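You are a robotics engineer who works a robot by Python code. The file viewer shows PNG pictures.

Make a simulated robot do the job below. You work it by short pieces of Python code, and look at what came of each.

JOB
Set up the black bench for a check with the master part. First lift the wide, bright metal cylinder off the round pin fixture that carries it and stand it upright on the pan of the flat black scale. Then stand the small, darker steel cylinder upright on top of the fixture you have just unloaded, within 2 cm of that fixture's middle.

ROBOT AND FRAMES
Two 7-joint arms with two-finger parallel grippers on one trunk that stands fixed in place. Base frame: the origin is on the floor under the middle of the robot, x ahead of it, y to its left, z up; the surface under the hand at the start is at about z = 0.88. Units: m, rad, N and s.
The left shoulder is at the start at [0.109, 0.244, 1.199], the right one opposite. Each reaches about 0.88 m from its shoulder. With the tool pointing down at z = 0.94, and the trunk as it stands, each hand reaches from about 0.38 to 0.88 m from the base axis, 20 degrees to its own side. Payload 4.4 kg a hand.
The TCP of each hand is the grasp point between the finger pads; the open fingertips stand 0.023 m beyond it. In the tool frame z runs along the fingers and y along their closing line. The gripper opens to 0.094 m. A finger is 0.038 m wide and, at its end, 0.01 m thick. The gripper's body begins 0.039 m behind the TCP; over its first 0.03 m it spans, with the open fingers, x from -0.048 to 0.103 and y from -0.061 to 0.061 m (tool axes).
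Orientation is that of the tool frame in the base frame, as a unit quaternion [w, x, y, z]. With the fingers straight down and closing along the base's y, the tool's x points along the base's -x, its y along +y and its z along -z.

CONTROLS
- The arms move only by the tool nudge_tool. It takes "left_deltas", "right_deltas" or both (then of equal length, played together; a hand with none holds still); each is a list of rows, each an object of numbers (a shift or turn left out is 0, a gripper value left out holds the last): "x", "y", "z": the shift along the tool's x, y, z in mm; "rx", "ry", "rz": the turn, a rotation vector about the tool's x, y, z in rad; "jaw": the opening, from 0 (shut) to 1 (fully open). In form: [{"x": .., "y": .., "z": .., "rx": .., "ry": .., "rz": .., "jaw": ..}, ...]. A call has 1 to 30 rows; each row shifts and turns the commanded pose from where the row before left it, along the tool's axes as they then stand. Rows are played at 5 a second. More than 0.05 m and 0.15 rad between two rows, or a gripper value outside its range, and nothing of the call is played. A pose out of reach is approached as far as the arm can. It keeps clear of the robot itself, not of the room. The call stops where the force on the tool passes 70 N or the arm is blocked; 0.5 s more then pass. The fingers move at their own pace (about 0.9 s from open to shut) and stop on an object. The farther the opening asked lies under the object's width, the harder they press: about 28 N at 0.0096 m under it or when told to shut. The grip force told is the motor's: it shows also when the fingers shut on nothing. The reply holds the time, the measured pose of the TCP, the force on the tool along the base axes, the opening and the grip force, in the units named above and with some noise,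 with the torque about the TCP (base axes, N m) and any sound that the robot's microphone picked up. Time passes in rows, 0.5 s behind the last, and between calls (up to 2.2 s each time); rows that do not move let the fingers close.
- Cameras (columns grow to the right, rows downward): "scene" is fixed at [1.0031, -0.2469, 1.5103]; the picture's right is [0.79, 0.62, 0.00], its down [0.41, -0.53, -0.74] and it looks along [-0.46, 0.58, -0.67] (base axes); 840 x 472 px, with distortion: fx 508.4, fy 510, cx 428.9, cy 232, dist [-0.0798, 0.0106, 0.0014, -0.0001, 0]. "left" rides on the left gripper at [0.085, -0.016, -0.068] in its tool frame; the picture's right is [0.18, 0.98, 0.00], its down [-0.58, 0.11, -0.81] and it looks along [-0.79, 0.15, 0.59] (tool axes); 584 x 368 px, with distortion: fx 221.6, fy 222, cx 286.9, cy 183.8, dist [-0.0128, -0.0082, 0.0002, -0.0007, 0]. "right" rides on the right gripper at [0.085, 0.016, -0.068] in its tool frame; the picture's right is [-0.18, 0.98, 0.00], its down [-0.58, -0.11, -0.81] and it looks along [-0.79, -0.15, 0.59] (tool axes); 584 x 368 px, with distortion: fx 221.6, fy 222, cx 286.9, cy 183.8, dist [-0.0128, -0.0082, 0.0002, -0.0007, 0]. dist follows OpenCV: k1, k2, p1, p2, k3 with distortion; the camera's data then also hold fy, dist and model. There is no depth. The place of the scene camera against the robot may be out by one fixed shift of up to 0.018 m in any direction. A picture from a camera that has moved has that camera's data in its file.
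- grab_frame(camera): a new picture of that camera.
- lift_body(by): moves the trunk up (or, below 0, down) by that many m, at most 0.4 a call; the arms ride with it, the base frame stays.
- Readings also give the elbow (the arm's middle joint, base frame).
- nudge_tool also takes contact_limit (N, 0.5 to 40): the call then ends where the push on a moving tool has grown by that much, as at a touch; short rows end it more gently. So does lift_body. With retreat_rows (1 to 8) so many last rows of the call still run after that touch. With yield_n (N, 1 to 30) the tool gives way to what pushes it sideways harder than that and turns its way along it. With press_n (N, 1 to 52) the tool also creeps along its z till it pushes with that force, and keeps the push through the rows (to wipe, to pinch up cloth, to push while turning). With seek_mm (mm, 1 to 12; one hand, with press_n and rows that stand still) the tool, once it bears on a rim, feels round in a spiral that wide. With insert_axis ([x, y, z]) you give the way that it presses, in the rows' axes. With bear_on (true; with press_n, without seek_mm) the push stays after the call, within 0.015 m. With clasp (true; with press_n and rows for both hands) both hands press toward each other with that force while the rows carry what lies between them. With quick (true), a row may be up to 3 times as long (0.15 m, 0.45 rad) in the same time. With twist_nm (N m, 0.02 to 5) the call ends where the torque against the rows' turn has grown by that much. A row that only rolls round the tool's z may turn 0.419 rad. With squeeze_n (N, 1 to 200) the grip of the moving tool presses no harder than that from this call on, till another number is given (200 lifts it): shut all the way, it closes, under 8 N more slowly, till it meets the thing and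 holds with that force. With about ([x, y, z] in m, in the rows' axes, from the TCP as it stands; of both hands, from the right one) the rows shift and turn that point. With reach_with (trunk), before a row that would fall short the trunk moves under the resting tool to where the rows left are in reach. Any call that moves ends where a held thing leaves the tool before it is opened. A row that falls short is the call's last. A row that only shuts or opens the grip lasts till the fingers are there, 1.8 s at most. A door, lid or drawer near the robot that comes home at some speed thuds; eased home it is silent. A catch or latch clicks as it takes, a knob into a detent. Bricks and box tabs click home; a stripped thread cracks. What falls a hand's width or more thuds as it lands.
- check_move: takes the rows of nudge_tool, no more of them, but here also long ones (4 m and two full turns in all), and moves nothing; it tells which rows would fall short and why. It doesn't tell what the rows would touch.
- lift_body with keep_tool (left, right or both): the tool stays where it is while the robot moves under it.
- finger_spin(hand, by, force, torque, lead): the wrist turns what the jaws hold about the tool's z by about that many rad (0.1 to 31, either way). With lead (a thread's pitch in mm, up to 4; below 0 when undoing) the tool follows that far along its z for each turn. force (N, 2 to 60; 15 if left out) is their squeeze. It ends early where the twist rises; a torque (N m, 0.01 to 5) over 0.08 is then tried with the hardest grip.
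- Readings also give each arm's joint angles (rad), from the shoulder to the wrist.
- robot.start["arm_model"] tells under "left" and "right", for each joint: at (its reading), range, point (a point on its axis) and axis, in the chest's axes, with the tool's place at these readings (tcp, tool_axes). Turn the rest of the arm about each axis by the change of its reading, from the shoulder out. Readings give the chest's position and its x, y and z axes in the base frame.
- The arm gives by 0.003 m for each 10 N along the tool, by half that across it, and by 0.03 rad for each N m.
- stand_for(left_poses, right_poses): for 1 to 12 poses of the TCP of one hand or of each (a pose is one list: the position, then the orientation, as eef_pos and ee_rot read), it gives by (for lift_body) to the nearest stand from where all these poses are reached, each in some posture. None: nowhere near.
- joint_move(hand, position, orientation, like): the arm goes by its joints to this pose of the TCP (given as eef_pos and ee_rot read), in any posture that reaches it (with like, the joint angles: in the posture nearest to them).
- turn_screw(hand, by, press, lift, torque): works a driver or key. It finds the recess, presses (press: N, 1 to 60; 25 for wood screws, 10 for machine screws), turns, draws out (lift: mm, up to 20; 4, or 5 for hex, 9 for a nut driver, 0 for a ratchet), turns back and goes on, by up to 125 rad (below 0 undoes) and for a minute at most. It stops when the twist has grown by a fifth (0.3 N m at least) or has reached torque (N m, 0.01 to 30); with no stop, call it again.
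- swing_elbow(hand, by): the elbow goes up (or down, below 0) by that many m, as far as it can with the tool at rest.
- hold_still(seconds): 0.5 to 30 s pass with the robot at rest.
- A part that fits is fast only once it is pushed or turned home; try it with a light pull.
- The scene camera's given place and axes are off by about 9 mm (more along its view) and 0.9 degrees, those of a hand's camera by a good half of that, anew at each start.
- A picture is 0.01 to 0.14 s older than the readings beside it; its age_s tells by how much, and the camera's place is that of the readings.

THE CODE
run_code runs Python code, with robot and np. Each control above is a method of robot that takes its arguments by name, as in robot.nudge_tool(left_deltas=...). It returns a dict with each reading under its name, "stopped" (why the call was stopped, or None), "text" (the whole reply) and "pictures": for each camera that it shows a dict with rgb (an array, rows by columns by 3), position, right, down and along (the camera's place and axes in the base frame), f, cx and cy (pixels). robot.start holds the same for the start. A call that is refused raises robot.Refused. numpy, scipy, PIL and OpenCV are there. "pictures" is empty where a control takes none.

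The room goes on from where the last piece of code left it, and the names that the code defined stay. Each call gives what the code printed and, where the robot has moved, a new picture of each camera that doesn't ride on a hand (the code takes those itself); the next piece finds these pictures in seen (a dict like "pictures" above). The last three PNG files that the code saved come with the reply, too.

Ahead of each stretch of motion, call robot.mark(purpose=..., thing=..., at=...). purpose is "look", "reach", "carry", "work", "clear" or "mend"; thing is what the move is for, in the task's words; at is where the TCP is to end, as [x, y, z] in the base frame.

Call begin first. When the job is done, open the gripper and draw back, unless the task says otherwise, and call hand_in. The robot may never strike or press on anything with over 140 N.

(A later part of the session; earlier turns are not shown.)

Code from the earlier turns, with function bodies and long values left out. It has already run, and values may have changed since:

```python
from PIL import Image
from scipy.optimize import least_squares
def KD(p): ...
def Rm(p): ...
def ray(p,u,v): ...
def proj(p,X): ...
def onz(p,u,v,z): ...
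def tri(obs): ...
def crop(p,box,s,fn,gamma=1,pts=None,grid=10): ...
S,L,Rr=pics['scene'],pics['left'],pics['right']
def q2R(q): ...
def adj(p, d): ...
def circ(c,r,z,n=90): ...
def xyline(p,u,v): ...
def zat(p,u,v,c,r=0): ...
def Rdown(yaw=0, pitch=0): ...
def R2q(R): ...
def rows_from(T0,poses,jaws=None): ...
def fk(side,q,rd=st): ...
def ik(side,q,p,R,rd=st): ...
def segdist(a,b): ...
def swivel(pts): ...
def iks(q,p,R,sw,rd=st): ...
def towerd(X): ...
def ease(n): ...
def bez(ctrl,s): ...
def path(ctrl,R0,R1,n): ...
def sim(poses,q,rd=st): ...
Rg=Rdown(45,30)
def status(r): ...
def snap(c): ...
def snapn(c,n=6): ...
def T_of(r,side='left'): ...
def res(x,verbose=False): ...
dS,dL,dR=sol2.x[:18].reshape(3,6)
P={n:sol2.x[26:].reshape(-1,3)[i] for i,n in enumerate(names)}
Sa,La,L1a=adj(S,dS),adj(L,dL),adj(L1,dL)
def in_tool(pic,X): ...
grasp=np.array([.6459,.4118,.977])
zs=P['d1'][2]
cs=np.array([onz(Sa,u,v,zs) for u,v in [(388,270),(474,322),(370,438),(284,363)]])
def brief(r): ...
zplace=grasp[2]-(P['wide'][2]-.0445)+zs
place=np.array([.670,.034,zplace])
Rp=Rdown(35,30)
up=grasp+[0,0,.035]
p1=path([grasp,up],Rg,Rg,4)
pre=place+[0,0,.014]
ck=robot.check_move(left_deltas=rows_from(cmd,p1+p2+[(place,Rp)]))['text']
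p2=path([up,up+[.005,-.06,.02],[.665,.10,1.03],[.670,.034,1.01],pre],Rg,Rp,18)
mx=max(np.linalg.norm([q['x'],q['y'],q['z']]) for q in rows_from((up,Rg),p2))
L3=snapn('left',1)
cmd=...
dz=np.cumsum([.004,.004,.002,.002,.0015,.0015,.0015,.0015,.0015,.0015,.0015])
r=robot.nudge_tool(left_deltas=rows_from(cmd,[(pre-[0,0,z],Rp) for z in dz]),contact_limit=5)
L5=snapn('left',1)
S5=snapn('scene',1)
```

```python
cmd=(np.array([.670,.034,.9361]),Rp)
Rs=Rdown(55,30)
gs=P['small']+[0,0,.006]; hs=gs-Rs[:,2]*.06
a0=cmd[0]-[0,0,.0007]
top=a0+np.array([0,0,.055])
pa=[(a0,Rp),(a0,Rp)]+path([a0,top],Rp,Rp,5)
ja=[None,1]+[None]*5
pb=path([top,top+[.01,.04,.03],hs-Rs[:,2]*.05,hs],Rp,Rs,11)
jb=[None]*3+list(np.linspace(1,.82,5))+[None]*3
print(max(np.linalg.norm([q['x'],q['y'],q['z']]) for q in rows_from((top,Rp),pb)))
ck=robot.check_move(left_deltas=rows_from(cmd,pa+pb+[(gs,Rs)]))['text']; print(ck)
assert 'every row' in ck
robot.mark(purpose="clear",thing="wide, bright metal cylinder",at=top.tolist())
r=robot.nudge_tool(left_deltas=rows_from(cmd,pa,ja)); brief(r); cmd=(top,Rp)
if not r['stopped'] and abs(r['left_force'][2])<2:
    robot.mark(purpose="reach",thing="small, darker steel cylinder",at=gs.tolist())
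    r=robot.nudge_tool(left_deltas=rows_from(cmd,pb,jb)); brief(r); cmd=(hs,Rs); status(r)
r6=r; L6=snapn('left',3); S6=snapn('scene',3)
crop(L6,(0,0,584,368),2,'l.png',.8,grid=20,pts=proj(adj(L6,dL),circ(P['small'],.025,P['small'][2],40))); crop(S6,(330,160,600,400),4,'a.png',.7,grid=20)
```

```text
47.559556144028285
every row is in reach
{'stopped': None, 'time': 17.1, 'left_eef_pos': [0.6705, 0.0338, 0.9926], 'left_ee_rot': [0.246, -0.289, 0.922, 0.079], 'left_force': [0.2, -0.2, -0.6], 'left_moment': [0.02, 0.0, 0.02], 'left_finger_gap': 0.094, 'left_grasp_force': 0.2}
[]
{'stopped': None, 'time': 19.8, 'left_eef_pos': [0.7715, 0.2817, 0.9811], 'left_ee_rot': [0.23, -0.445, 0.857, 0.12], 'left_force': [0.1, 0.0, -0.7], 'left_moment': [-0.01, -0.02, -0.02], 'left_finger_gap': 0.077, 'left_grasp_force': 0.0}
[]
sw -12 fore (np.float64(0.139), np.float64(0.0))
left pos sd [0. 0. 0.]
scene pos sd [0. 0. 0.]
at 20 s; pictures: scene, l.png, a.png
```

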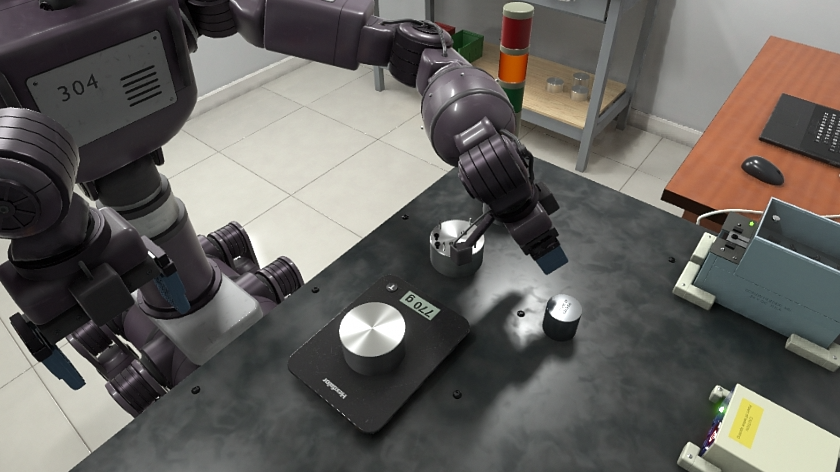

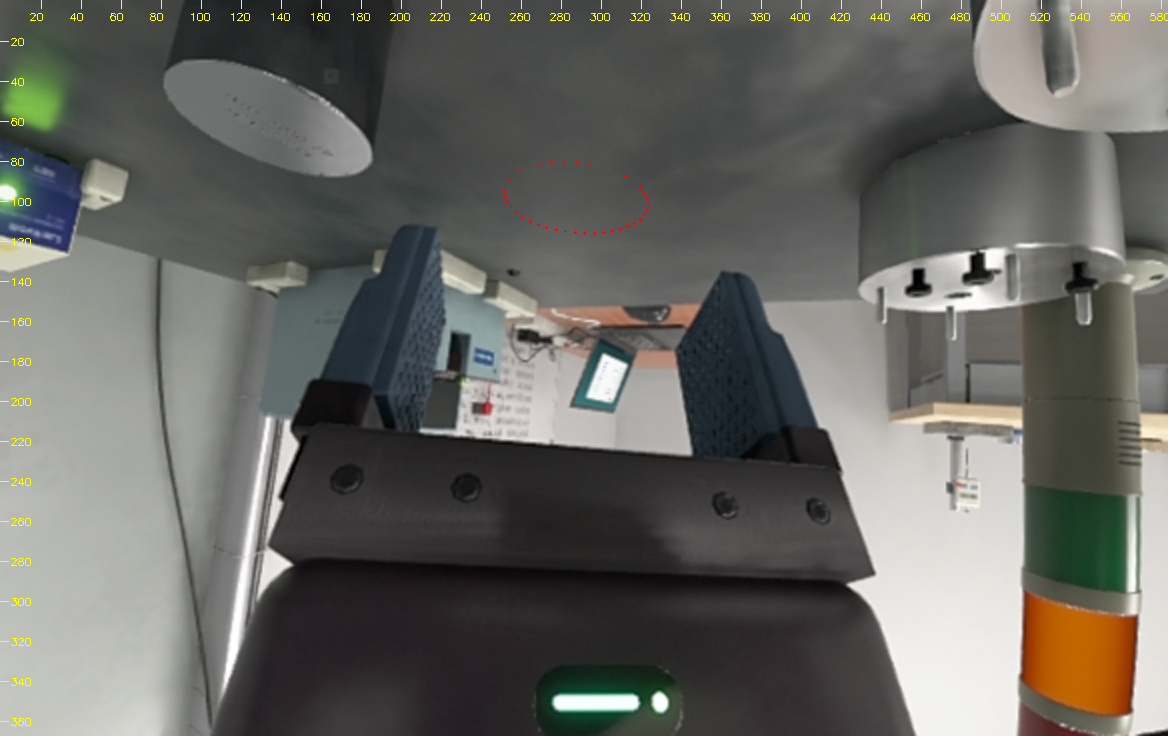

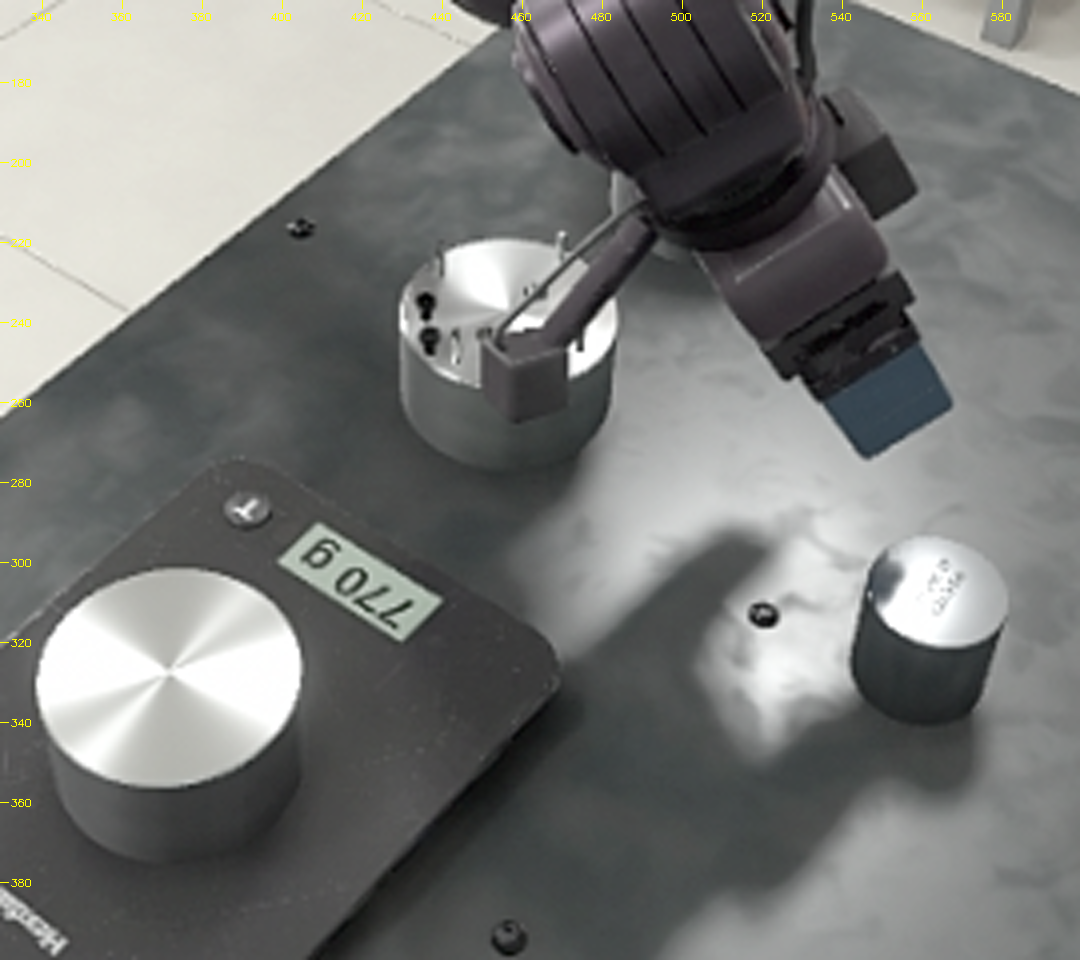

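```python
print(r6['text'])
L7=snapn('left',3); S7=snapn('scene',3)
print('change',np.abs(S7['rgb'][285:345,535:590].astype(float)-S6['rgb'][285:345,535:590]).mean(),np.abs(L7['rgb'][0:100,70:200].astype(float)-L6['rgb'][0:100,70:200]).mean())
L7a=adj(L7,dL)
sm=onz(Sa,563.5,307.2,P['small'][2]); print(sm,sm-P['small'])
crop(L7,(70,0,210,100),8,'l.png',.7,pts=proj(L7a,circ(sm,.025,sm[2],40)))
crop(S7,(530,280,595,350),12,'a.png',.9,pts=proj(Sa,np.vstack([circ(sm,.025,sm[2],40),circ(sm,.025,.878,40)])))
```

```text
time: 19.8
left_eef_pos: [0.7715, 0.2817, 0.9811]
left_ee_rot: [0.23, -0.445, 0.857, 0.12]
left_force: [0.1, 0.0, -0.7]
left_moment: [-0.01, -0.02, -0.02]
left_finger_gap: 0.077
left_grasp_force: 0.0
left_joint angles: [1.295, 0.817, -0.986, 1.311, 0.798, -1.635, 1.646]
left_elbow: [0.4443, 0.4157, 1.1246]
right_eef_pos: [0.6024, -0.2008, 1.1454]
right_ee_rot: [0.0, 0.0, 1.0, -0.001]
right_force: [-0.4, -0.1, 0.5]
right_moment: [0.02, -0.02, 0.0]
right_finger_gap: 0.0938
right_grasp_force: 0.1
right_joint angles: [1.536, 1.126, -1.011, 1.834, -1.457, 1.74, -2.08]
right_elbow: [0.4096, -0.483, 1.2425]
left joints allow a turn about the tool's z of: [4.887, -2.269]
trunk travel left (down, up): [-0.212, 0.177]
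chest position: [0.0784, -0.0017, 1.2031]
chest axes: [[0.9823, 0.0, -0.1873], [0.0, 1.0, 0.0], [0.1873, 0.0, 0.9823]]
left pos sd [0. 0. 0.]
scene pos sd [0. 0. 0.]
change 0.49757575757575756 4.958641025641025
[0.84843047 0.23717255 0.92343416] [ 0.05923752 -0.06791817  0.        ]
at 20 s; pictures: l.png, a.png
```

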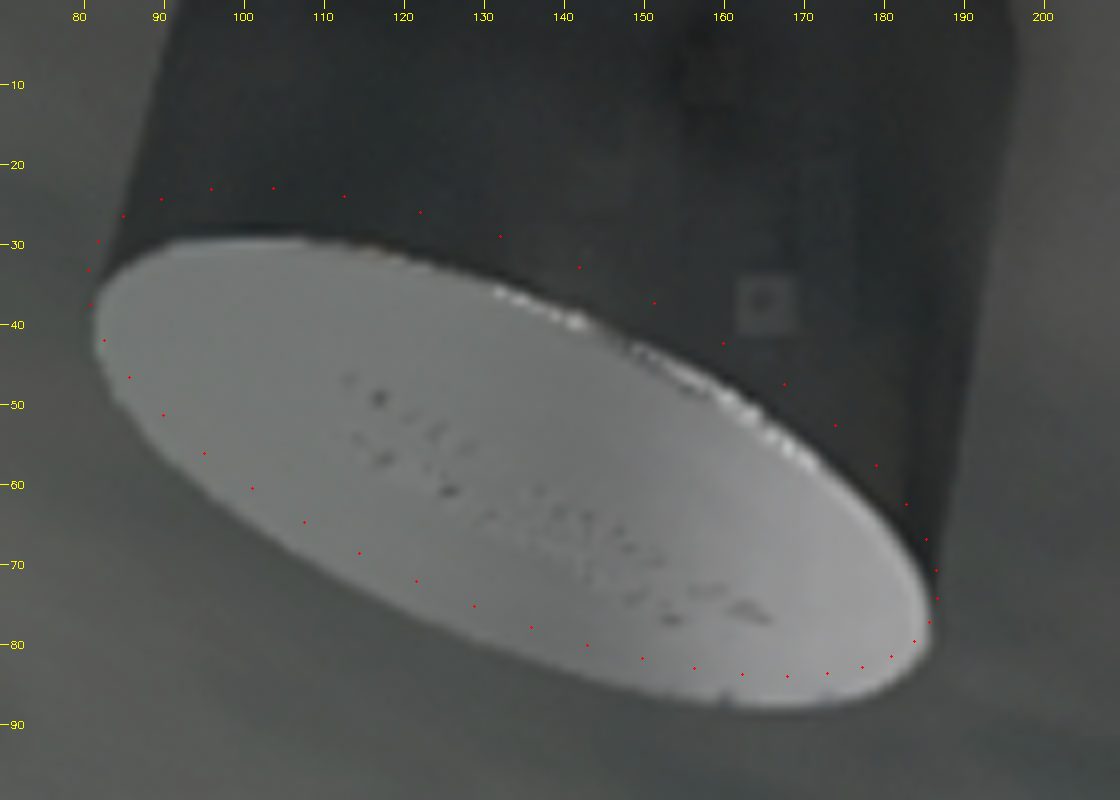

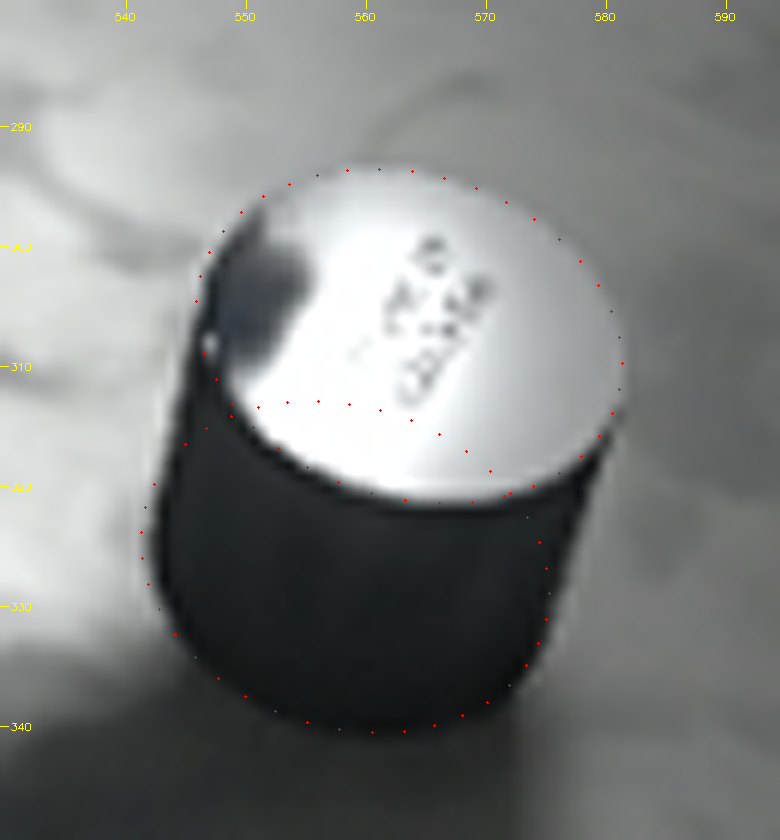

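```python
def fitcirc(obs,x0,rad=None):
    def e(x):
        return [np.linalg.norm(onz(p,u,v,x[2])-x[:3])-(rad or x[3]) for p,l in obs for u,v in l]
    s=least_squares(e,x0,x_scale=.01); return s.x,np.abs(s.fun).max()
xs,er=fitcirc([(L7a,[(81,41),(102,28.6),(140,38.3),(170,56.3),(186.2,78),(167,88.2),(130,80),(100,65),(87,54)]),(Sa,[(561,293),(581.8,309),(567,321.7),(546,304),(552,317),(575,298)])],np.r_[sm,.025]); print(xs,er)
zf=P['fx2'][2]; fx=onz(Sa,508.4,190.5,zf); print('fixture',fx)
for nm,uv in dict(pinA=(492,183.3),pinB=(518.6,182),pinC=(525,198.5),pinD=(497.8,201.3),scA=(489.7,191.8),scB=(501.8,203.6),scC=(513.4,203)).items():
    d=onz(Sa,*uv,zf)-fx; print(nm,d.round(4),np.linalg.norm(d).round(4),np.degrees(np.arctan2(d[1],d[0])).round())
L3a=adj(L3,dL)
h1=tri([(Sa,514,186.5),(L3a,309.5,53.3),(L7a,479,146.7)]);h2=tri([(Sa,503.6,195),(L3a,280.3,17.5)]);print(h1,h2,(h1[0]+h2[0])/2)
Rs2=Rdown(45,30)
gs=np.array([xs[0],xs[1],xs[2]+.0055])
pc=path([cmd[0],gs-Rs2[:,2]*.07,gs-Rs2[:,2]*.06,gs],Rs,Rs2,10)
for p,R in pc: print(p.round(3),(R.T@(xs[:3]-p)).round(3),round(p[2]-.0294-xs[2],3))
print(robot.check_move(left_deltas=rows_from(cmd,pc))['text'])
```

```text
[0.8491369  0.23670673 0.92584792 0.02511551] 0.0020842451923802872
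fixture [0.64571406 0.41258595 0.92421336]
pinA [-0.0348 -0.0006  0.    ] 0.0348 -179.0
pinB [0.0015 0.0327 0.    ] 0.0328 87.0
pinC [ 0.0351 -0.0011  0.    ] 0.0351 -2.0
pinD [ 0.0015 -0.0372  0.    ] 0.0372 -88.0
scA [-0.0244 -0.0238  0.    ] 0.0341 -136.0
scB [ 0.0104 -0.0381  0.    ] 0.0395 -75.0
scC [ 0.0254 -0.0242  0.    ] 0.0351 -44.0
(array([0.64912616, 0.42739208, 0.92589541]), [0.0008294037327050043, 0.00035532137241570686, 0.0010720630603981006]) (array([0.6472926 , 0.39429261, 0.92694162]), [0.0005736797507886038, 0.0005736797507882148]) [0.64820938 0.41084235 0.92641851]
[0.776 0.275 0.982] [ 0.019 -0.082  0.054] 0.027
[0.787 0.261 0.984] [ 0.015 -0.065  0.059] 0.029
[0.8   0.246 0.985] [ 0.01  -0.045  0.063] 0.03
[0.812 0.233 0.984] [ 0.006 -0.026  0.064] 0.029
[0.822 0.225 0.98 ] [ 0.004 -0.013  0.06 ] 0.025
[0.83  0.223 0.971] [ 0.003 -0.005  0.05 ] 0.016
[0.837 0.226 0.959] [ 0.003 -0.001  0.037] 0.004
[0.843 0.231 0.946] [ 0.003 -0.     0.022] -0.009
[0.847 0.235 0.936] [ 0.003 -0.     0.01 ] -0.02
[0.849 0.237 0.931] [ 0.003 -0.     0.005] -0.024
every row is in reach
at 20 s; pictures: scene
```

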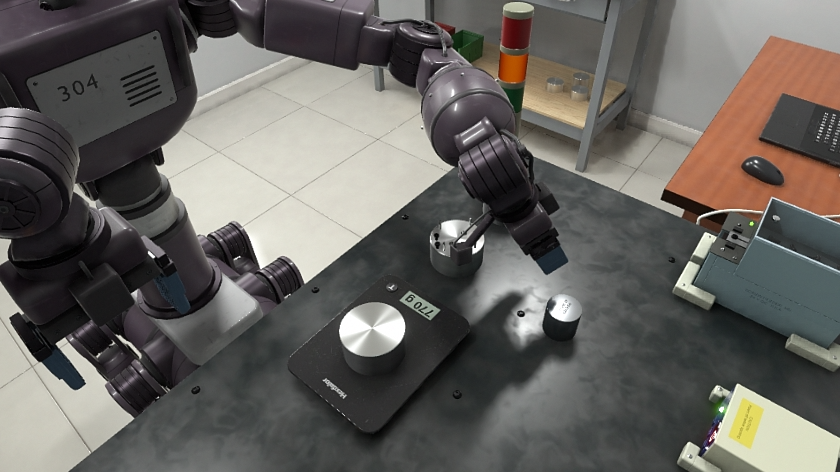

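```python
gs=np.array([.849,.2368,.930])
pc=path([cmd[0],gs-Rs2[:,2]*.07,gs-Rs2[:,2]*.06,gs],Rs,Rs2,10)
robot.mark(purpose="reach",thing="small, darker steel cylinder",at=gs.tolist())
r=robot.nudge_tool(left_deltas=rows_from(cmd,pc)); brief(r); cmd=(gs,Rs2)
r8=r; L8=snapn('left',3); S8=snapn('scene',3)
crop(L8,(130,0,450,280),3,'l.png',.7,grid=20,pts=proj(adj(L8,dL),np.vstack([circ(xs,.025,xs[2],40),circ(xs,.025,.879,40)]))); crop(S8,(440,210,640,380),5,'a.png',.7,grid=20)
print(in_tool(L8,xs[:3]))
```

```text
{'stopped': None, 'time': 22.2, 'left_eef_pos': [0.8478, 0.2366, 0.9317], 'left_ee_rot': [0.238, -0.371, 0.892, 0.099], 'left_force': [-0.2, 0.2, -0.8], 'left_moment': [-0.01, -0.03, -0.01], 'left_finger_gap': 0.077, 'left_grasp_force': 0.0}
[]
left pos sd [0. 0. 0.]
scene pos sd [0. 0. 0.]
[0.00260215 0.00026341 0.00537144]
at 22 s; pictures: scene, l.png, a.png
```

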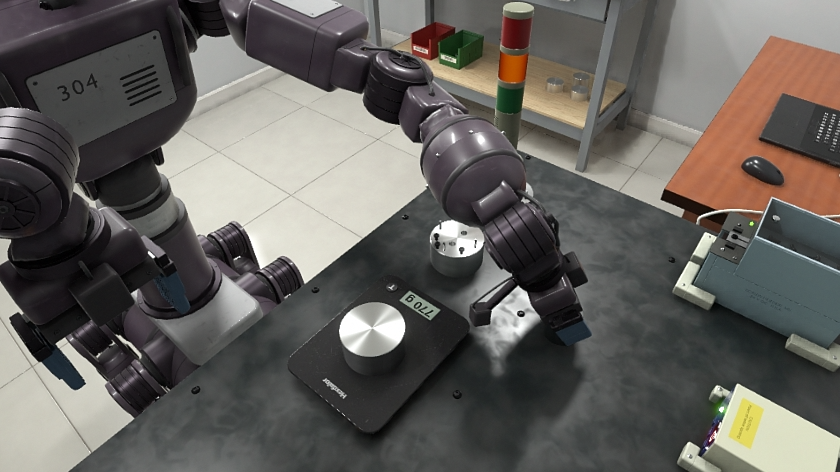

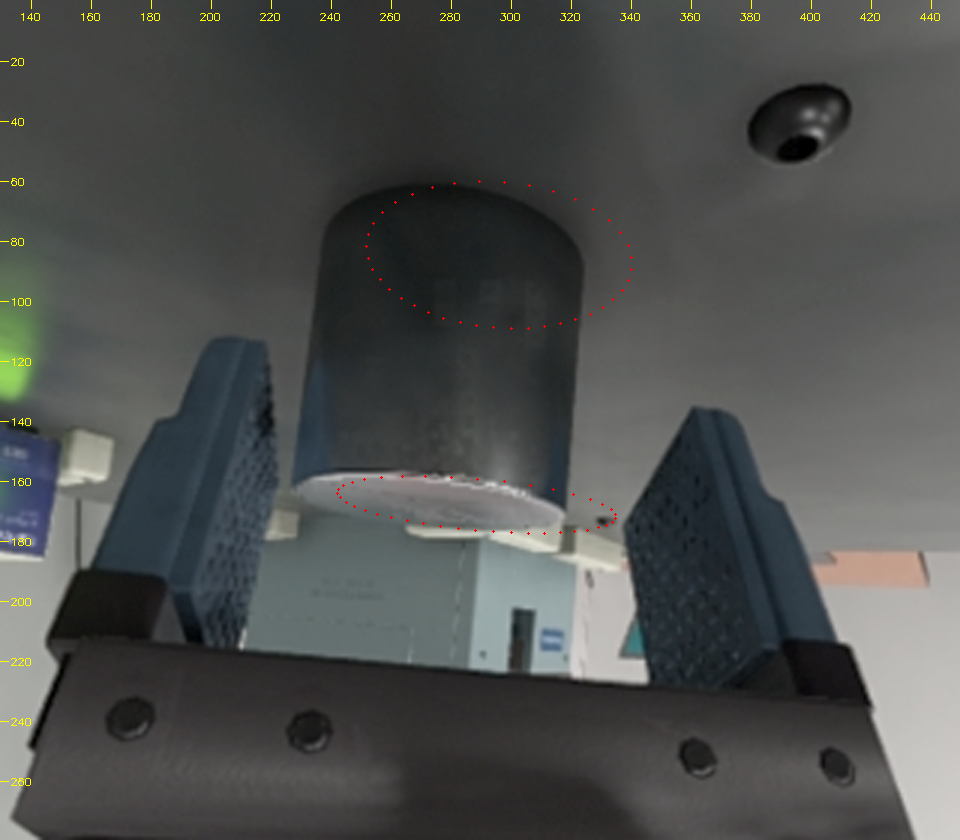

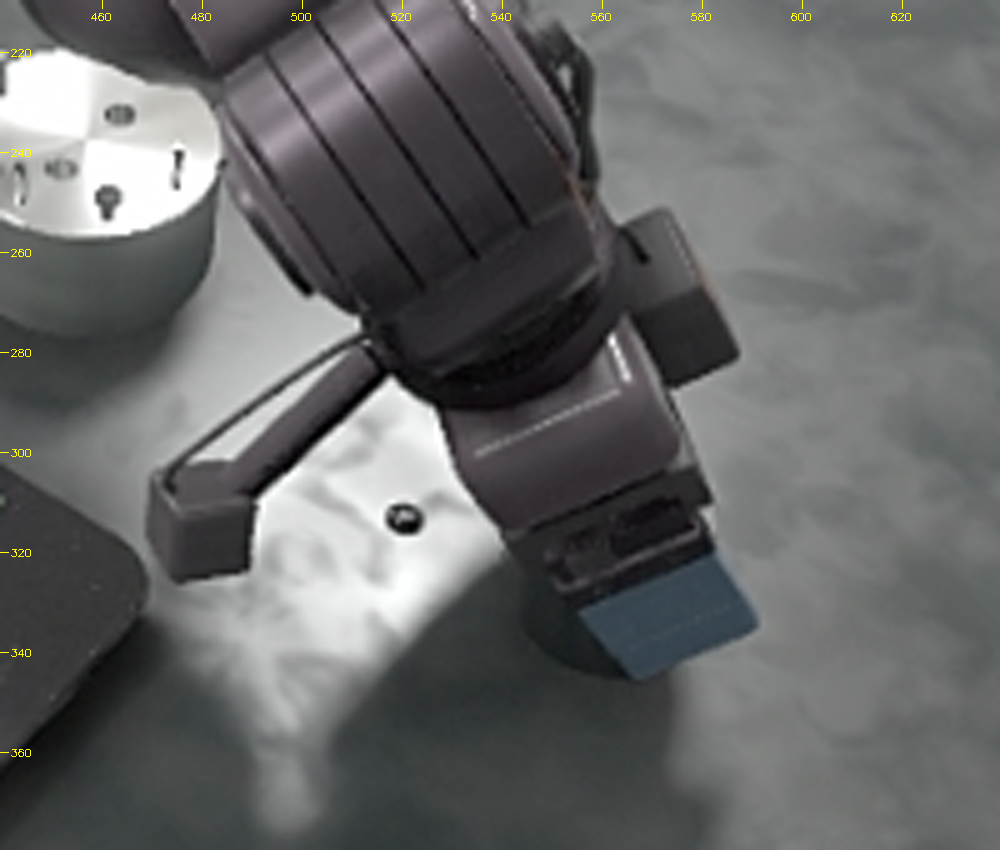

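```python
L8a=adj(L8,dL)
def fitcyl(p,sil,top,bot,x0,rad=.025):
    def e(x):
        o=[]
        for u,v in sil:
            n,c=xyline(p,u,v); o.append(abs(n@x[:2]-c)-rad)
        for u,v in top: o.append(np.linalg.norm(proj(p,circ(x,rad,x[2],720))-[u,v],axis=1).min()*.0005)
        for u,v in bot: o.append(np.linalg.norm(proj(p,circ(x,rad,x[3],720))-[u,v],axis=1).min()*.0005)
        return np.array(o)*1000
    s=least_squares(e,x0,x_scale=.01,diff_step=1e-4); return s.x,s.fun.round(1)
c8,e8=fitcyl(L8a,[(227.3,160),(237,80),(318.3,170),(324.5,90)],[(270,157),(285,175.7)],[(277,60.7)],[.856,.232,.925,.878]); print(c8,e8)
d=in_tool(L8,c8[:3]); print(d)
sh=Rs2@d; sh[2]=0; print(sh)
assert np.linalg.norm(sh)<.013
gs2=gs+sh
robot.mark(purpose="reach",thing="small, darker steel cylinder",at=gs2.tolist())
r=robot.nudge_tool(left_deltas=rows_from(cmd,[(gs2,Rs2),(gs2,Rs2)],[.75,0])); brief(r); cmd=(gs2,Rs2)
r9=r; L9=snapn('left',3); S9=snapn('scene',3)
crop(L9,(200,40,380,220),6,'l.png',.7,pts=proj(adj(L9,dL),np.vstack([circ(c8,.025,c8[2],40),circ(c8,.025,c8[3],40)])))
```

```text
[0.85697953 0.23320872 0.92538627 0.87889083] [-0.1  0.1 -0.1  0.1  0.2  0.2  0.1]
[ 0.00019212 -0.00777095  0.00727122]
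[ 0.00794801 -0.00304178  0.        ]
{'stopped': None, 'time': 23.4, 'left_eef_pos': [0.8562, 0.2342, 0.9315], 'left_ee_rot': [0.238, -0.371, 0.892, 0.099], 'left_force': [0.6, 0.5, 0.2], 'left_moment': [-0.02, 0.02, 0.04], 'left_finger_gap': 0.0499, 'left_grasp_force': 28.2}
[]
left pos sd [0. 0. 0.]
scene pos sd [0. 0. 0.]
at 23 s; pictures: scene, l.png
```

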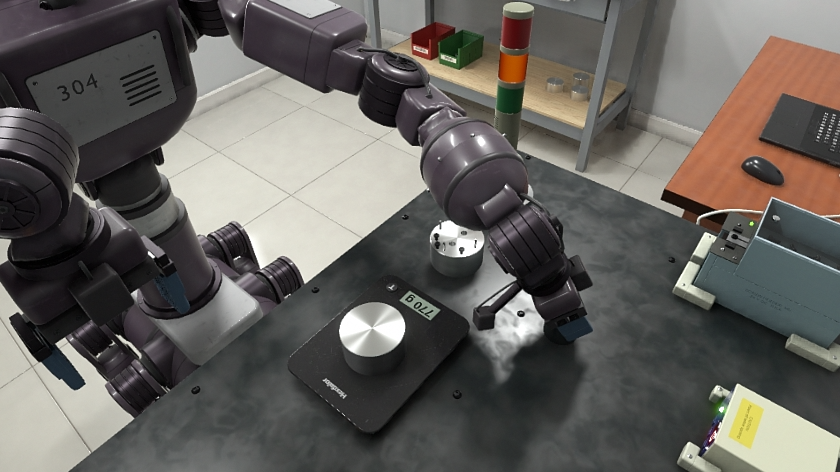

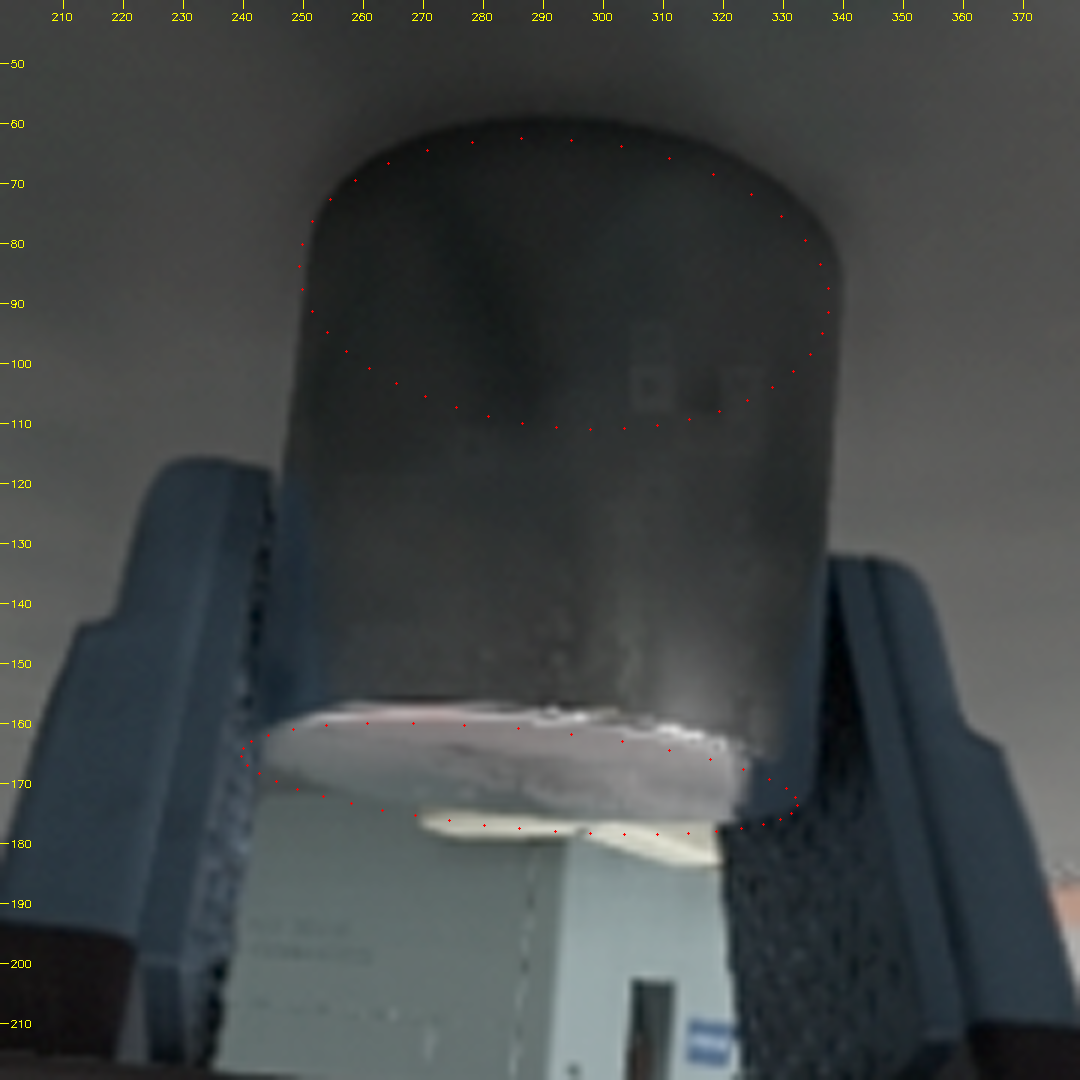

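```python
pl2=np.array([.644,.4122,.976]); h2=pl2+[0,0,.030]
pd=path([gs2,gs2+[0,0,.10],[.70,.365,1.03],h2+[0,0,.025],h2],Rs2,Rs2,15)
sim(pd+[(pl2,Rs2)],r9['left_joint angles'],r9)
rows=rows_from(cmd,pd); mx=max(np.linalg.norm([q['x'],q['y'],q['z']]) for q in rows); print(mx)
ck=robot.check_move(left_deltas=rows)['text']; print(ck); assert 'every row' in ck and mx<50
robot.mark(purpose="carry",thing="small, darker steel cylinder",at=pl2.tolist())
r=robot.nudge_tool(left_deltas=rows); brief(r); status(r); cmd=(h2,Rs2)
r10=r; L10=snapn('left',3); S10=snapn('scene',3); L10a=adj(L10,dL)
crop(L10,(200,0,400,200),5,'l.png',.8,pts=proj(L10a,circ(fx,.0443,zf,60)))
crop(S10,(450,120,570,235),8,'a.png',.7)
```

```text
[0.857 0.234 0.935] sw -14 fore 0.225 hand 0.329 zmin 0.905 q6 -1.33
[0.855 0.236 0.948] sw -14 fore 0.219 hand 0.326 zmin 0.918 q6 -1.36
[0.848 0.241 0.966] sw -13 fore 0.205 hand 0.317 zmin 0.936 q6 -1.4
[0.833 0.254 0.984] sw -13 fore 0.182 hand 0.298 zmin 0.954 q6 -1.46
[0.81  0.273 1.   ] sw -12 fore 0.151 hand 0.268 zmin 0.97 q6 -1.52
[0.781 0.298 1.012] sw -11 fore 0.119 hand 0.23 zmin 0.982 q6 -1.56
[0.748 0.325 1.02 ] sw -10 fore 0.093 hand 0.187 zmin 0.99 q6 -1.59
[0.716 0.352 1.024] sw -8 fore 0.084 hand 0.146 zmin 0.994 q6 -1.59
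[0.689 0.375 1.025] sw -6 fore 0.084 hand 0.111 zmin 0.995 q6 -1.58
[0.668 0.392 1.023] sw -4 fore 0.085 hand 0.084 zmin 0.993 q6 -1.55
[0.655 0.403 1.019] sw -3 fore 0.087 hand 0.067 zmin 0.989 q6 -1.53
[0.648 0.409 1.015] sw -2 fore 0.088 hand 0.057 zmin 0.985 q6 -1.52
[0.645 0.412 1.011] sw -1 fore 0.088 hand 0.053 zmin 0.981 q6 -1.51
[0.644 0.412 1.007] sw -1 fore 0.088 hand 0.052 zmin 0.977 q6 -1.5
[0.644 0.412 1.006] sw -1 fore 0.088 hand 0.052 zmin 0.976 q6 -1.5
[0.644 0.412 0.976] sw -1 fore 0.089 hand 0.052 zmin 0.946 q6 -1.46
43.5111896424878
every row is in reach
{'stopped': None, 'time': 26.9, 'left_eef_pos': [0.6455, 0.4118, 1.0069], 'left_ee_rot': [0.239, -0.371, 0.892, 0.1], 'left_force': [0.2, -0.1, -7.5], 'left_moment': [-0.01, -0.03, 0.0], 'left_finger_gap': 0.0499, 'left_grasp_force': 28.3}
[]
sw 0 fore (np.float64(0.088), np.float64(0.41))
left pos sd [0. 0. 0.]
scene pos sd [0. 0. 0.]
at 27 s; pictures: scene, l.png, a.png
```

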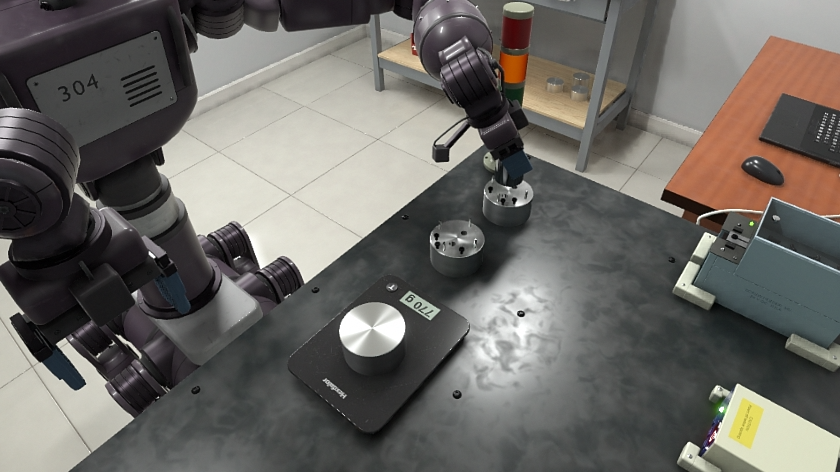

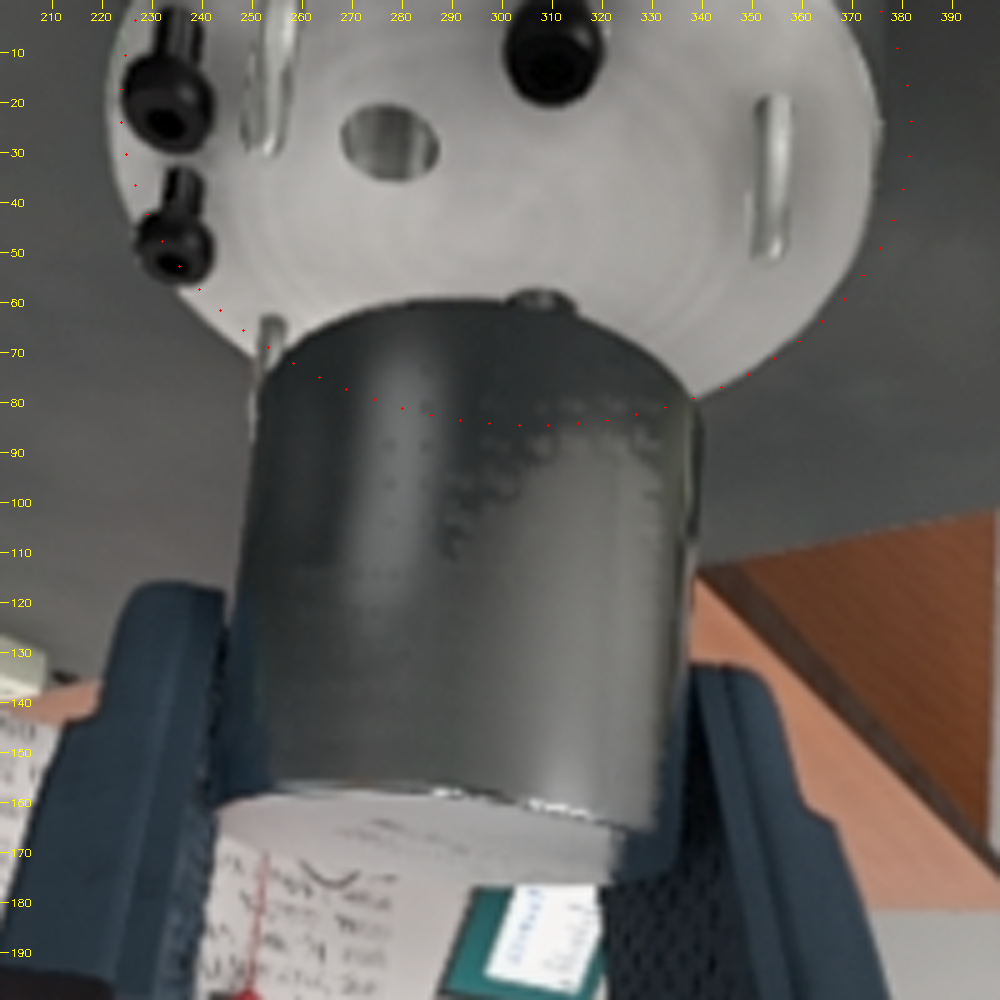

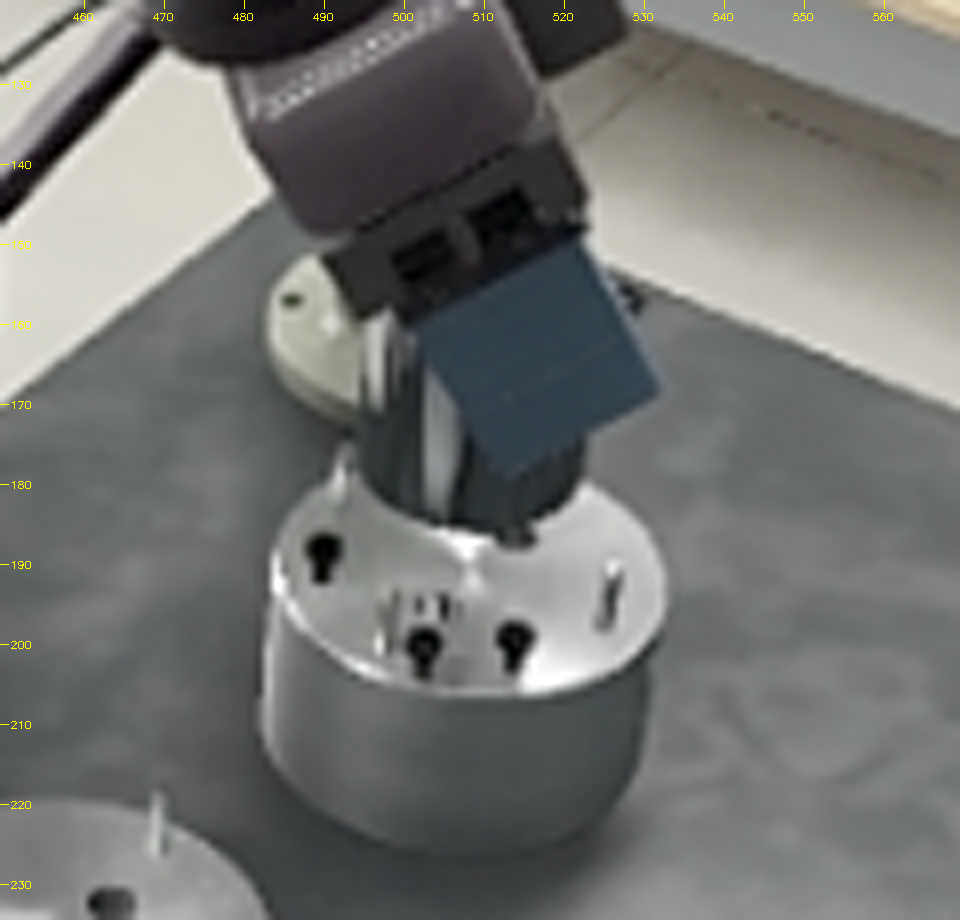

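```python
c10,e10=fitcyl(L10a,[(251,82),(245.5,122),(340,90),(337,130)],[(280,157),(305,176.5)],[(293,59)],[.646,.413,1.0,.954]); print(c10,e10)
f10,ef=fitcirc([(L10a,[(222.5,3),(220.3,20),(224,42),(236,60),(249,70.5),(340,79),(360,66),(373,45),(376.3,25),(370,2)])],np.r_[fx,.0443],rad=.0443); print(f10,ef)
print('offset',f10[:2]-c10[:2],'gap',c10[3]-f10[2])
for nm,uv in dict(pinA=(354.5,20.5),pinC=(254,64),scC=(236.5,35),scB=(235.7,4),hole1=(277.7,28)).items():
    p=onz(L10a,*uv,f10[2]); print(nm,(p-f10[:3]).round(4),np.linalg.norm(p[:2]-c10[:2]).round(4))
n,c=xyline(Sa,508.5,175); print('scene lateral',n,n@fx[:2]-c)
```

```text
[0.64599032 0.41144815 1.00020762 0.95386228] [-0.2  0.2  0.1 -0.1  0.1  0.1  0.1]
[0.64791544 0.41165288 0.92559929 0.0443    ] 0.0005491179616155112
offset [0.00192512 0.00020474] gap 0.02826298277484951
pinA [-0.0349  0.0002  0.    ] 0.033
pinC [0.0356 0.0004 0.    ] 0.0376
scC [ 0.026  -0.0238  0.    ] 0.0366
scB [ 0.0108 -0.0377  0.    ] 0.0396
hole1 [ 0.0021 -0.0156  0.    ] 0.0159
scene lateral [-0.88245879 -0.47038971] -0.003035423337440002
at 27 s; pictures: none, as the robot has not moved
```

```python
off=np.array([.0018,.0014,0])
dz=np.cumsum([.005,.005,.005,.005,.004,.002,.0015,.0015,.0015,.0015,.0015,.0015,.0015])
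robot.mark(purpose="carry",thing="small, darker steel cylinder",at=(h2+off-[0,0,.0285]).tolist())
r=robot.nudge_tool(left_deltas=rows_from(cmd,[(h2+off-[0,0,z],Rs2) for z in dz]),contact_limit=6); brief(r); status(r)
r11=r; L11=snapn('left',3); S11=snapn('scene',3)
crop(L11,(200,10,400,200),5,'l.png',.8)
crop(S11,(450,120,570,235),8,'a.png',.7)
```

```text
{'stopped': "stopped in row 11 (left hand): the force on the tool changed by as much as was asked; the commanded pose now lies on the row's line, as far along as the tool got", 'time': 29.6, 'left_eef_pos': [0.6455, 0.4143, 0.9782], 'left_ee_rot': [0.238, -0.371, 0.892, 0.1], 'left_force': [0.5, -0.2, -4.4], 'left_moment': [-0.02, 0.04, -0.03], 'left_finger_gap': 0.0499, 'left_grasp_force': 28.7}
[]
sw 0 fore (np.float64(0.087), np.float64(0.41))
left pos sd [0. 0. 0.]
scene pos sd [0. 0. 0.]
at 30 s; pictures: scene, l.png, a.png
```

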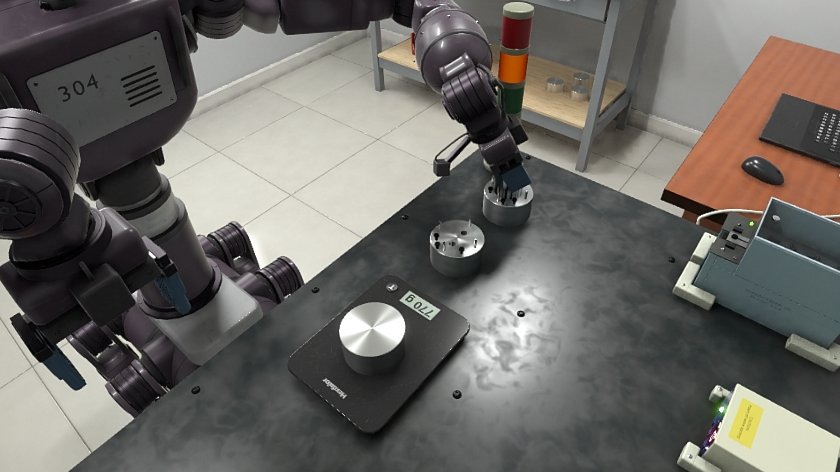

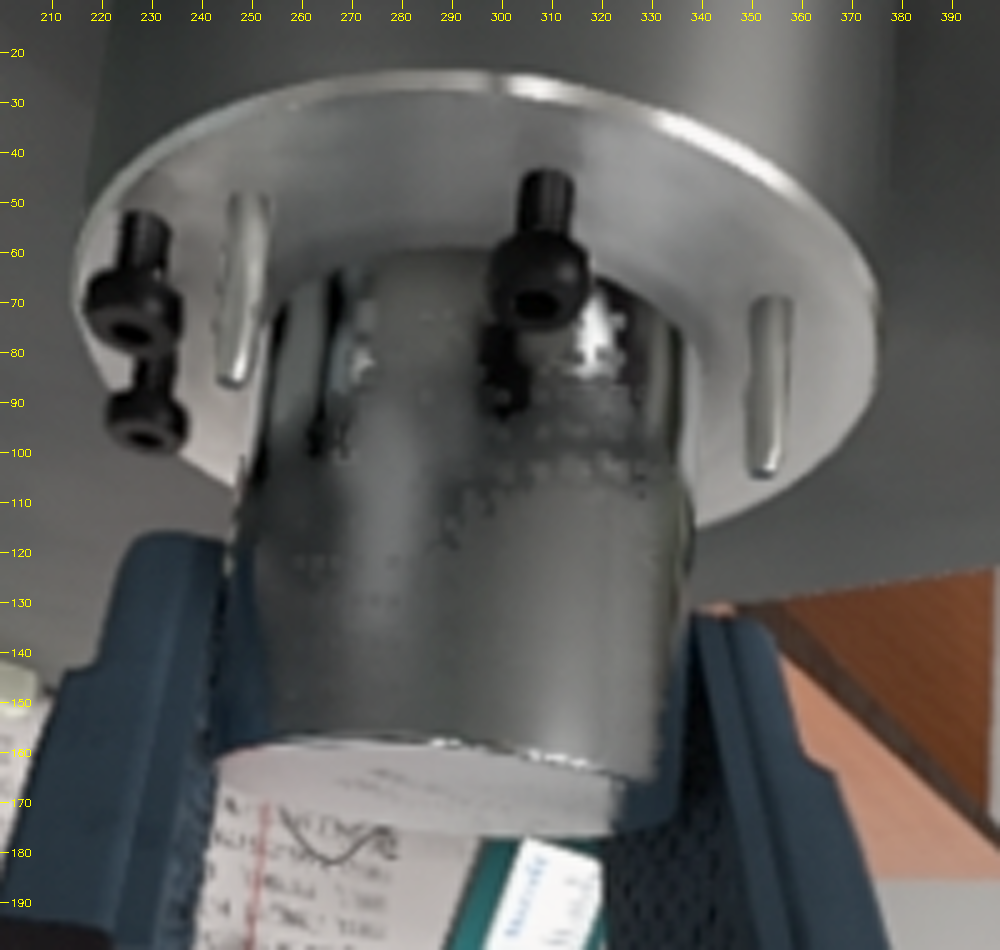

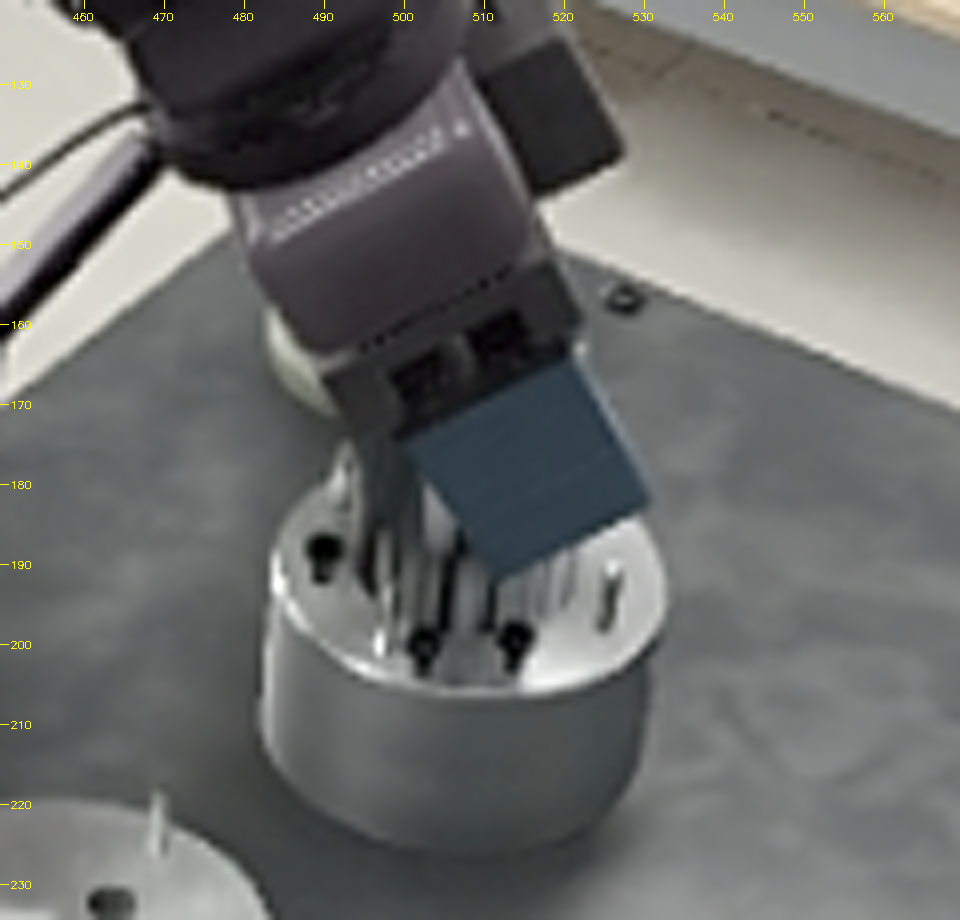

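```python
c0=h2+off-[0,0,.0287]; cmd=(c0,Rs2)
a0=c0-[0,0,.0005]; end=np.array([.56,.31,1.12])
pe=[(a0,Rs2),(a0,Rs2)]+path([a0,a0-Rs2[:,2]*.09,end],Rs2,Rs2,8)
sim(pe,r11['left_joint angles'],r11)
rows=rows_from(cmd,pe,[None,1]+[None]*8)
ck=robot.check_move(left_deltas=rows)['text']; print(ck); assert 'every row' in ck
robot.mark(purpose="clear",thing="small, darker steel cylinder",at=end.tolist())
r=robot.nudge_tool(left_deltas=rows); brief(r); cmd=(end,Rs2)
L12=snapn('left',3); S12=snapn('scene',3)
crop(S12,(465,140,555,235),10,'a.png',.9,pts=proj(Sa,np.vstack([circ(fx,.025,zf+.0463,40),circ(fx,.0443,zf,60)])))
crop(L12,(0,0,584,368),2,'l.png',.8,grid=20)
Image.fromarray(np.clip(np.abs(S12['rgb'].astype(int)-S['rgb'])*3,0,255).astype(np.uint8)).save('r.png')
print('wide on scale',onz(Sa,371.8,327.6,zs+.0455),'scale middle',cs.mean(0))
```

```text
[0.646 0.414 0.977] sw 0 fore 0.087 hand 0.053 zmin 0.947 q6 -1.45
[0.646 0.414 0.977] sw 0 fore 0.087 hand 0.053 zmin 0.947 q6 -1.45
[0.643 0.411 0.983] sw 0 fore 0.089 hand 0.052 zmin 0.954 q6 -1.46
[0.635 0.403 1.001] sw 0 fore 0.095 hand 0.053 zmin 0.971 q6 -1.5
[0.623 0.389 1.025] sw -1 fore 0.105 hand 0.057 zmin 0.995 q6 -1.56
[0.608 0.372 1.052] sw -2 fore 0.117 hand 0.068 zmin 1.022 q6 -1.63
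[0.592 0.351 1.077] sw -3 fore 0.13 hand 0.085 zmin 1.048 q6 -1.71
[0.576 0.331 1.099] sw -4 fore 0.139 hand 0.105 zmin 1.069 q6 -1.79
[0.565 0.316 1.114] sw -5 fore 0.145 hand 0.121 zmin 1.084 q6 -1.85
[0.56 0.31 1.12] sw -5 fore 0.146 hand 0.128 zmin 1.09 q6 -1.87
every row is in reach
{'stopped': None, 'time': 32.8, 'left_eef_pos': [0.5599, 0.3095, 1.1221], 'left_ee_rot': [0.239, -0.37, 0.892, 0.098], 'left_force': [0.5, 0.3, 0.0], 'left_moment': [0.0, -0.04, -0.02], 'left_finger_gap': 0.0939, 'left_grasp_force': 0.0}
[]
left pos sd [0. 0. 0.]
scene pos sd [0. 0. 0.]
wide on scale [0.66871028 0.03434988 0.94198233] scale middle [0.67019918 0.04539755 0.89648233]
at 33 s; pictures: scene, a.png, l.png, r.png
```

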